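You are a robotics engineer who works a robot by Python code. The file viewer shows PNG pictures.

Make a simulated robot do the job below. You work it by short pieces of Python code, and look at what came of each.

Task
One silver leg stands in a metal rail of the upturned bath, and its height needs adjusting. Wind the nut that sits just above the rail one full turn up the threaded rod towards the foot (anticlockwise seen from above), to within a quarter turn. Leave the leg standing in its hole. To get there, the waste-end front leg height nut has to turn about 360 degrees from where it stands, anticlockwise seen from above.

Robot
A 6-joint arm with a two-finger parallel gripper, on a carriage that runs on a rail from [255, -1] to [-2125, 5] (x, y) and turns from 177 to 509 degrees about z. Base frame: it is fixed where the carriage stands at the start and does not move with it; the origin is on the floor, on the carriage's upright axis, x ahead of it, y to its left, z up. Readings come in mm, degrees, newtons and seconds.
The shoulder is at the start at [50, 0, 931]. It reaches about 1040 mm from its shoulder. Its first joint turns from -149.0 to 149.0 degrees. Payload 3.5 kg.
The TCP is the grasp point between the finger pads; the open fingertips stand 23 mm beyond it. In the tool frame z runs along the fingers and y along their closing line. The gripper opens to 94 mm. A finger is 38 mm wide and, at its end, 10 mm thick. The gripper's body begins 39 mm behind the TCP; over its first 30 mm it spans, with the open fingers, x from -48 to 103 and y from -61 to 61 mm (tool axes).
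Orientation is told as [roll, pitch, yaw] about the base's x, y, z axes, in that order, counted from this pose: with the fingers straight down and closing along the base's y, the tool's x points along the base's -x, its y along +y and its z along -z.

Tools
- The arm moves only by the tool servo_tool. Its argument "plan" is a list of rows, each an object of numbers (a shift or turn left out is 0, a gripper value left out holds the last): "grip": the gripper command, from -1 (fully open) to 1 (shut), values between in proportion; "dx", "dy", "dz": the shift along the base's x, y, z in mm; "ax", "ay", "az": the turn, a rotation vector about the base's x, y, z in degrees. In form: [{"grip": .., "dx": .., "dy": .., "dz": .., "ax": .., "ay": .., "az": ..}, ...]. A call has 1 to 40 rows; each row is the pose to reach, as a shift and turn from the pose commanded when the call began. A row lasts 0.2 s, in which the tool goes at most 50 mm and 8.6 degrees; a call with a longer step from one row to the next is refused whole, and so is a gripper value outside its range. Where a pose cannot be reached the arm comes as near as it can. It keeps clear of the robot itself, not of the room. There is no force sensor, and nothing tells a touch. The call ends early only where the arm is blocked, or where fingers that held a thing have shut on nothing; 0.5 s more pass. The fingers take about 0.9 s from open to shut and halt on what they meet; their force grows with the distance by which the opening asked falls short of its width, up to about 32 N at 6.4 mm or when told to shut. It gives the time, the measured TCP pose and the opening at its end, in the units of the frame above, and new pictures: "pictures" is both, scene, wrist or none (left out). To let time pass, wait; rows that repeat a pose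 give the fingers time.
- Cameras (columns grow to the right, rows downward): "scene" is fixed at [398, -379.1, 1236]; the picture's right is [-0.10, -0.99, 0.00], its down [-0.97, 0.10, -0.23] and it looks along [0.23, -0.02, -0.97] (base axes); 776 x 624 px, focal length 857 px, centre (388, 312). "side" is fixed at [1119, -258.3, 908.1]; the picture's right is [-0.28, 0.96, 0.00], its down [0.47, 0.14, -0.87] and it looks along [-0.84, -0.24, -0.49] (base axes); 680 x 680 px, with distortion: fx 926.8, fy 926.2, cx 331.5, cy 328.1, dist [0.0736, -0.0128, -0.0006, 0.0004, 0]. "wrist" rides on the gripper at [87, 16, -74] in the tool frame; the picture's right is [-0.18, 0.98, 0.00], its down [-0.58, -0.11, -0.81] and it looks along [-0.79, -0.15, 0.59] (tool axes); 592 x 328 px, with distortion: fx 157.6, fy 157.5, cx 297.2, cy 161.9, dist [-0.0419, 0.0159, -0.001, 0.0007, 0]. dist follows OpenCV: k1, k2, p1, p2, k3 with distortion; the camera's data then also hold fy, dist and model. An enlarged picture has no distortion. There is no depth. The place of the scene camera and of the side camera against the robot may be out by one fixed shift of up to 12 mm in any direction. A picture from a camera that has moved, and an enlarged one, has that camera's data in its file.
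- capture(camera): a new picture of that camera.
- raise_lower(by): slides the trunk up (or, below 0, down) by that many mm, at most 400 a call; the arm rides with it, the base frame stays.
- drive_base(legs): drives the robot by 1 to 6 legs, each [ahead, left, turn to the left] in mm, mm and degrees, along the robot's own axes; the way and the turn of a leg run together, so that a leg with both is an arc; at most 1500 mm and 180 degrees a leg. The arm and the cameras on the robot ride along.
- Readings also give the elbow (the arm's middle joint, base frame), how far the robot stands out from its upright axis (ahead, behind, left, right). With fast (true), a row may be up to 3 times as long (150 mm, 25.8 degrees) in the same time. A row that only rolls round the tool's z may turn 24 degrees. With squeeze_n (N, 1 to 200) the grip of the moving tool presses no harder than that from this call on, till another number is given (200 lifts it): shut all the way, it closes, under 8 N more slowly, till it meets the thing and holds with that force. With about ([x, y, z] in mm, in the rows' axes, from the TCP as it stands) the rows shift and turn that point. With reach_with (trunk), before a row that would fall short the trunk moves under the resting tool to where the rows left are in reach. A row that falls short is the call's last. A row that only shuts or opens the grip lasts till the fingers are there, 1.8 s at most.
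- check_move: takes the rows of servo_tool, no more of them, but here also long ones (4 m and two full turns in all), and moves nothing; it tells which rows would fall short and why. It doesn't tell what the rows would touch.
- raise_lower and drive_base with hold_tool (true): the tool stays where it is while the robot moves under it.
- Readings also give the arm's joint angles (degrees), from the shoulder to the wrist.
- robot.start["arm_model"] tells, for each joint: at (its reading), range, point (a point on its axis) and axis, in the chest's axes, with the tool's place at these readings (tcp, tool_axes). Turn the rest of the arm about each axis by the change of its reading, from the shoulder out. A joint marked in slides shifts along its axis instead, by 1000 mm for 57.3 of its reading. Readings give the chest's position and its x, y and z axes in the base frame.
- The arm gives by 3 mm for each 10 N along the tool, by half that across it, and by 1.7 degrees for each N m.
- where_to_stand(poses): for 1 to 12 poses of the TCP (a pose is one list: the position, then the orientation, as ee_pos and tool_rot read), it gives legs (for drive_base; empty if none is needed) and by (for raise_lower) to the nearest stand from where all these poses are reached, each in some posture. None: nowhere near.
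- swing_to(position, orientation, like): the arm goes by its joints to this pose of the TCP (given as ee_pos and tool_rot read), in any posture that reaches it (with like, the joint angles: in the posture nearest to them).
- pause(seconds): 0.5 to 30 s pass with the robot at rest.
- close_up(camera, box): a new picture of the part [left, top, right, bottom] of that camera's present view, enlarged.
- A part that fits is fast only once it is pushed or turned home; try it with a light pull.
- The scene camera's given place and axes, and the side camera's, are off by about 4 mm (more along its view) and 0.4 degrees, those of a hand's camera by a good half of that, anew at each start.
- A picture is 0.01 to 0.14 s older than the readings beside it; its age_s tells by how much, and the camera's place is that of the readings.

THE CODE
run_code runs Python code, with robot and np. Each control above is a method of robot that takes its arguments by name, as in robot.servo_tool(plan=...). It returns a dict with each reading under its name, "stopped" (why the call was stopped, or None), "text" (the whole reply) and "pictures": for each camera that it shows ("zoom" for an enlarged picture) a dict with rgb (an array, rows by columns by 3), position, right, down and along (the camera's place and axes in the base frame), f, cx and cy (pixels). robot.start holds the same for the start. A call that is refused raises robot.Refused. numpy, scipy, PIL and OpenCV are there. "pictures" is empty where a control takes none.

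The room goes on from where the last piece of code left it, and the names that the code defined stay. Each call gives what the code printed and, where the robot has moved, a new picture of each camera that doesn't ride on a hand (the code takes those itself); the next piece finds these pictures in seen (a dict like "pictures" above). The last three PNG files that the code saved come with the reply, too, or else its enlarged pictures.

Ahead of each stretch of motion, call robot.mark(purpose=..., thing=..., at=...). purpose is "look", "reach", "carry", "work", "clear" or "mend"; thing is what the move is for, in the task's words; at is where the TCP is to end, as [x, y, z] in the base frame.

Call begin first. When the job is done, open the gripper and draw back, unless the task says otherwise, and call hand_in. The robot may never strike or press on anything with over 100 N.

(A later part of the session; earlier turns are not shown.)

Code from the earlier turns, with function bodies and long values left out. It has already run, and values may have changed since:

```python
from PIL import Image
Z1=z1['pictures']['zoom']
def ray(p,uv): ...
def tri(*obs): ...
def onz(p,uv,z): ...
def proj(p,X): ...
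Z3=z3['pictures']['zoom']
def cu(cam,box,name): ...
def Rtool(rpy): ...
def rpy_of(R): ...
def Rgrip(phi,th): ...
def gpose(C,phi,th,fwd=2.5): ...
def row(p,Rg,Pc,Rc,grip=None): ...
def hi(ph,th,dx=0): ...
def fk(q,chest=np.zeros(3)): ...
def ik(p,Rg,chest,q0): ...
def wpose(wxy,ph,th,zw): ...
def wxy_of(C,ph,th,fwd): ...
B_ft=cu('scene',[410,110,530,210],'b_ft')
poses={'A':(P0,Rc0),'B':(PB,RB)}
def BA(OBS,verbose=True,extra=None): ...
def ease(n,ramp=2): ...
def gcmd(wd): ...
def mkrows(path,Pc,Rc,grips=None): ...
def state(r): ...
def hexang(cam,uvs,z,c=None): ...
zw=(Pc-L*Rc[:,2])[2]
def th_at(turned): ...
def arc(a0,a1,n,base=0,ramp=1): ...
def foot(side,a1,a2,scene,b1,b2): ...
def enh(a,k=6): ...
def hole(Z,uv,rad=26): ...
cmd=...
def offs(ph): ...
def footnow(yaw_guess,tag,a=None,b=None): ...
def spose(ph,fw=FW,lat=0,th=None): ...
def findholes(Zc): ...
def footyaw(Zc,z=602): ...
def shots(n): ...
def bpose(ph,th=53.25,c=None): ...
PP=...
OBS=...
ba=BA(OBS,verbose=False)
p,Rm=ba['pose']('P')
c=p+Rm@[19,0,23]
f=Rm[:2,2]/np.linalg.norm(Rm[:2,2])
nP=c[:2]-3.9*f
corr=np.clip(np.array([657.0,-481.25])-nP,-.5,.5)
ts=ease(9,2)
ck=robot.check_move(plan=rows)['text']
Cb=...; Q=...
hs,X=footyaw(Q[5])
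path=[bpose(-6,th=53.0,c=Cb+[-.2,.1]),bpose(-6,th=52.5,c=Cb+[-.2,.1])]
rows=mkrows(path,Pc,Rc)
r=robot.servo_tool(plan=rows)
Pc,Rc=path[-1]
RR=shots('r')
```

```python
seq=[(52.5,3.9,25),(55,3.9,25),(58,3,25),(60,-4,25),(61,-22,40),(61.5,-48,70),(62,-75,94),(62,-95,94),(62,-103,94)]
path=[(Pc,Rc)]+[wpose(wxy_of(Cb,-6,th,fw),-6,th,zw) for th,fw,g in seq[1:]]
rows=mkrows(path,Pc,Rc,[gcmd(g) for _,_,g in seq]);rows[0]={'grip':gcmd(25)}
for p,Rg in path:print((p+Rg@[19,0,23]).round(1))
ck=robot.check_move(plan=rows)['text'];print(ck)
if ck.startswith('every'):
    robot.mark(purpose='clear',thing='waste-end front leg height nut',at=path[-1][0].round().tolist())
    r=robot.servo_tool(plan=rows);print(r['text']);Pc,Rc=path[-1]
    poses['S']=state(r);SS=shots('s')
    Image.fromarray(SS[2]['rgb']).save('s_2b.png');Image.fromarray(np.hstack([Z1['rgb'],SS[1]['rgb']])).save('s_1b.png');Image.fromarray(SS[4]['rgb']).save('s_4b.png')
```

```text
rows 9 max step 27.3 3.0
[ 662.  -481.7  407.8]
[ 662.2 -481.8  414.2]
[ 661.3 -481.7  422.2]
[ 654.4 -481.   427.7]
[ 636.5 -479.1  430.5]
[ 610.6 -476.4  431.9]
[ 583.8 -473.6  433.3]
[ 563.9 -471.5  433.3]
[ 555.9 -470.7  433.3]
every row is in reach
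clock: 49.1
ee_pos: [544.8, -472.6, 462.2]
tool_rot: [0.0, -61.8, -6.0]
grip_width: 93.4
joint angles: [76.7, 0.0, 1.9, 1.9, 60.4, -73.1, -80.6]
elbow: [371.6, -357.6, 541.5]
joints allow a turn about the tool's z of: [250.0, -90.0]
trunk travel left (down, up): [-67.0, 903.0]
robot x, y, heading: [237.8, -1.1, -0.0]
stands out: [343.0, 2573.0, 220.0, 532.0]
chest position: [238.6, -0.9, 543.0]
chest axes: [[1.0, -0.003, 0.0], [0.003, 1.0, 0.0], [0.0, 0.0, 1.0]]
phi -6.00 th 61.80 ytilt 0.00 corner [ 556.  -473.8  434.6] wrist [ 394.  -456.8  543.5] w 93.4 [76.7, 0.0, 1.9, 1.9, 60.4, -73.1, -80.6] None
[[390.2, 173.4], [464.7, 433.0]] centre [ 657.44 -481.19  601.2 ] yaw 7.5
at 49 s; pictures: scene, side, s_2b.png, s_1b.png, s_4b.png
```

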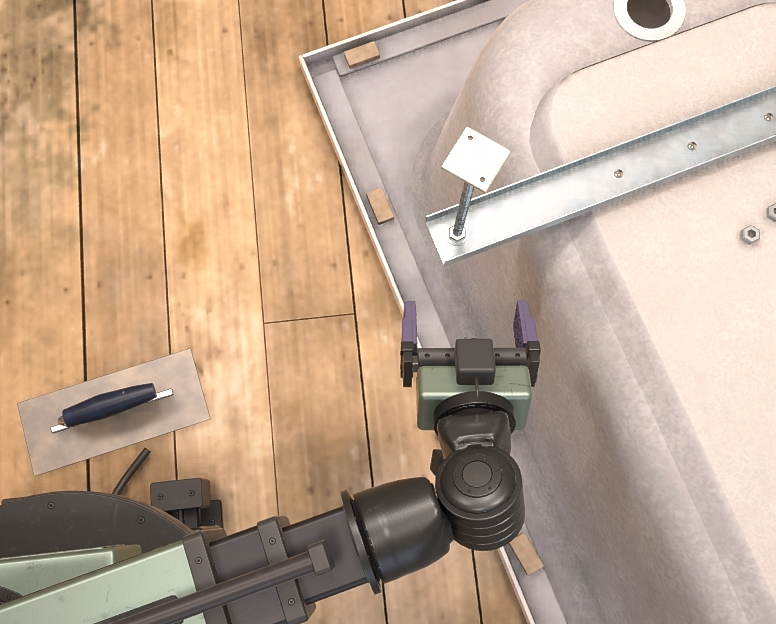

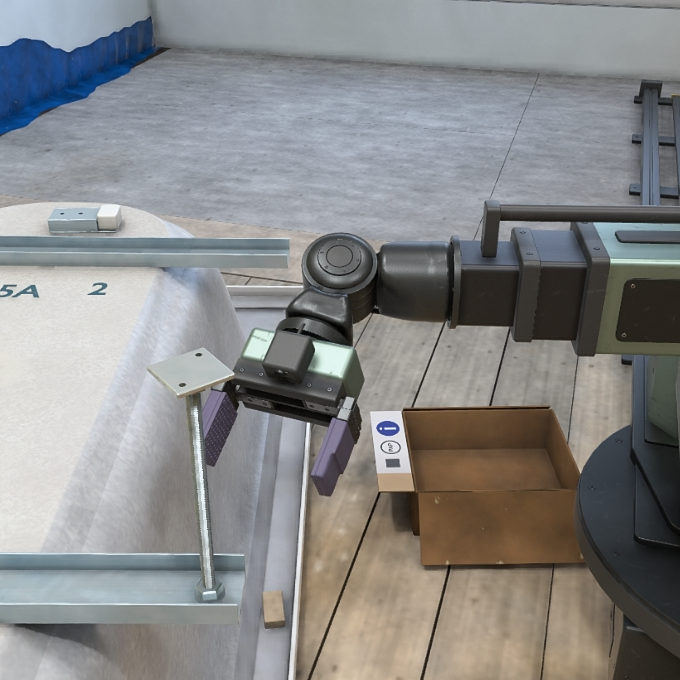

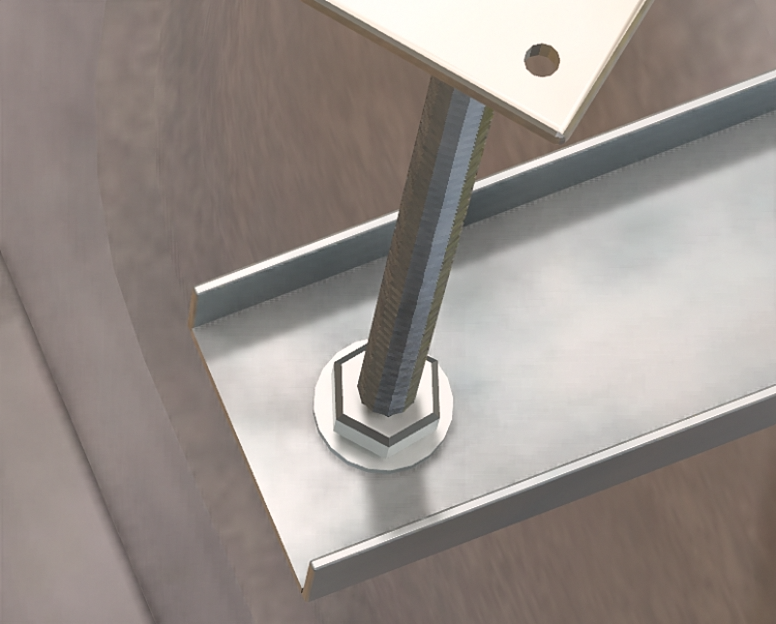

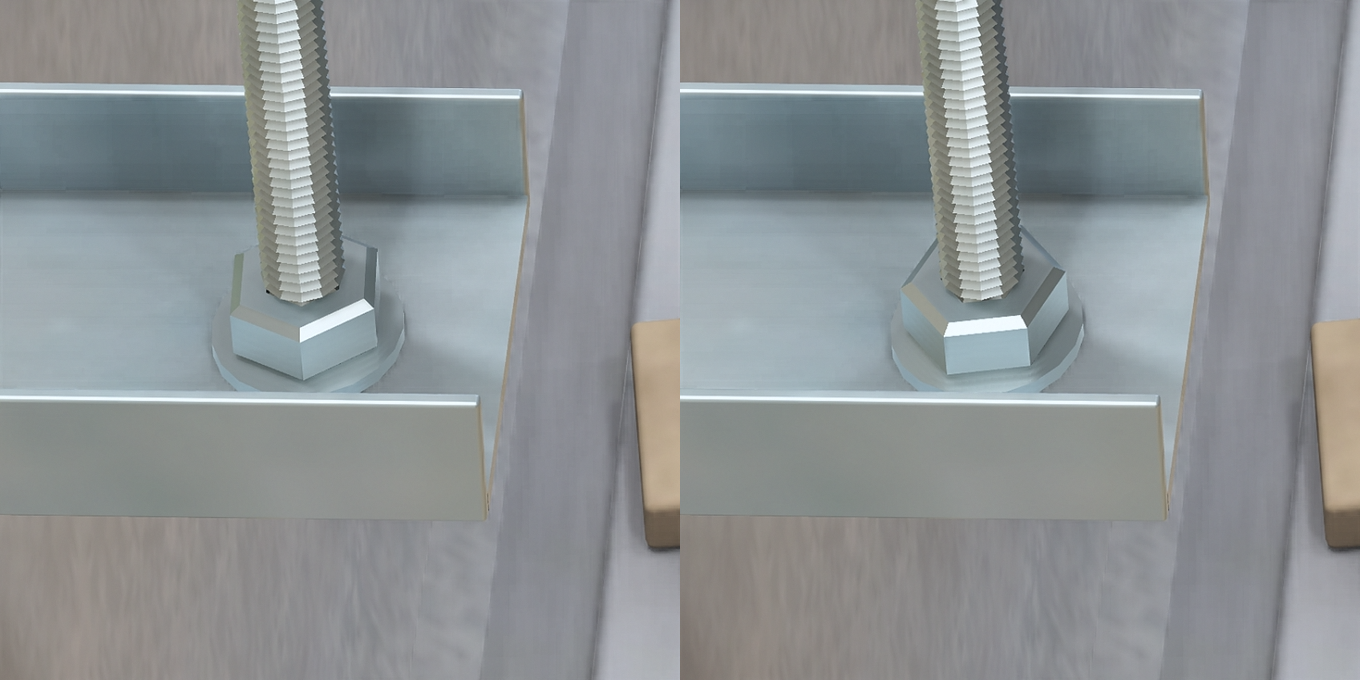

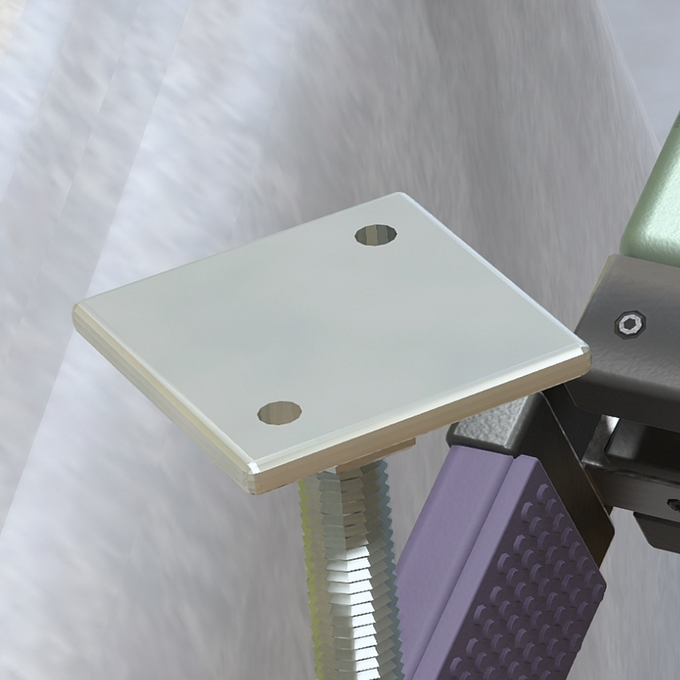

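```python
hs,X=footyaw(SS[5],601.2);foot(SS[4],(279.5,413),(376,235),SS[5],hs[0],hs[1]);foot(Z3,(272,402),(382.5,226),B_ft,(395.4,167.0),(458,429.7))
sd=ba['cam']('side',SS[1])
print(hexang(sd,[(221,289),(264,336),(347,329),(386,273)],413.3),hexang(sd,[(231,317),(300,342),(375,309),(379,249),(236,255)],413.3))
T_3=cu('wrist',[240,40,360,107],'t_3')
```

```text
[[390.2, 173.4], [464.7, 433.0]] centre [ 657.44 -481.19  601.2 ] yaw 7.5
centre [ 657.42 -481.21  601.27] yaw 7.3 dz -0.02
centre [ 657.54 -481.04  602.64] yaw 4.9 dz 0.03
[ 656.8  -481.56   53.63    9.78] [ 656.95 -481.35   19.63    9.85]
at 49 s; pictures: t_3.png
```

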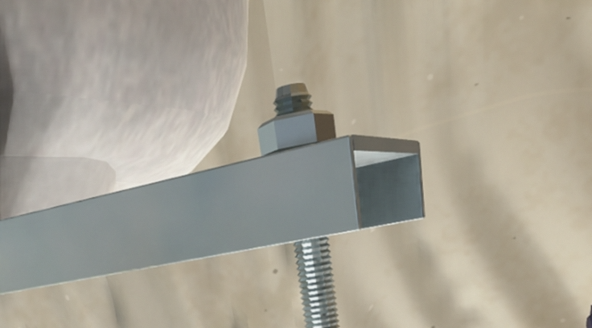

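Request:
hand_in()

```text
Handed in.
```

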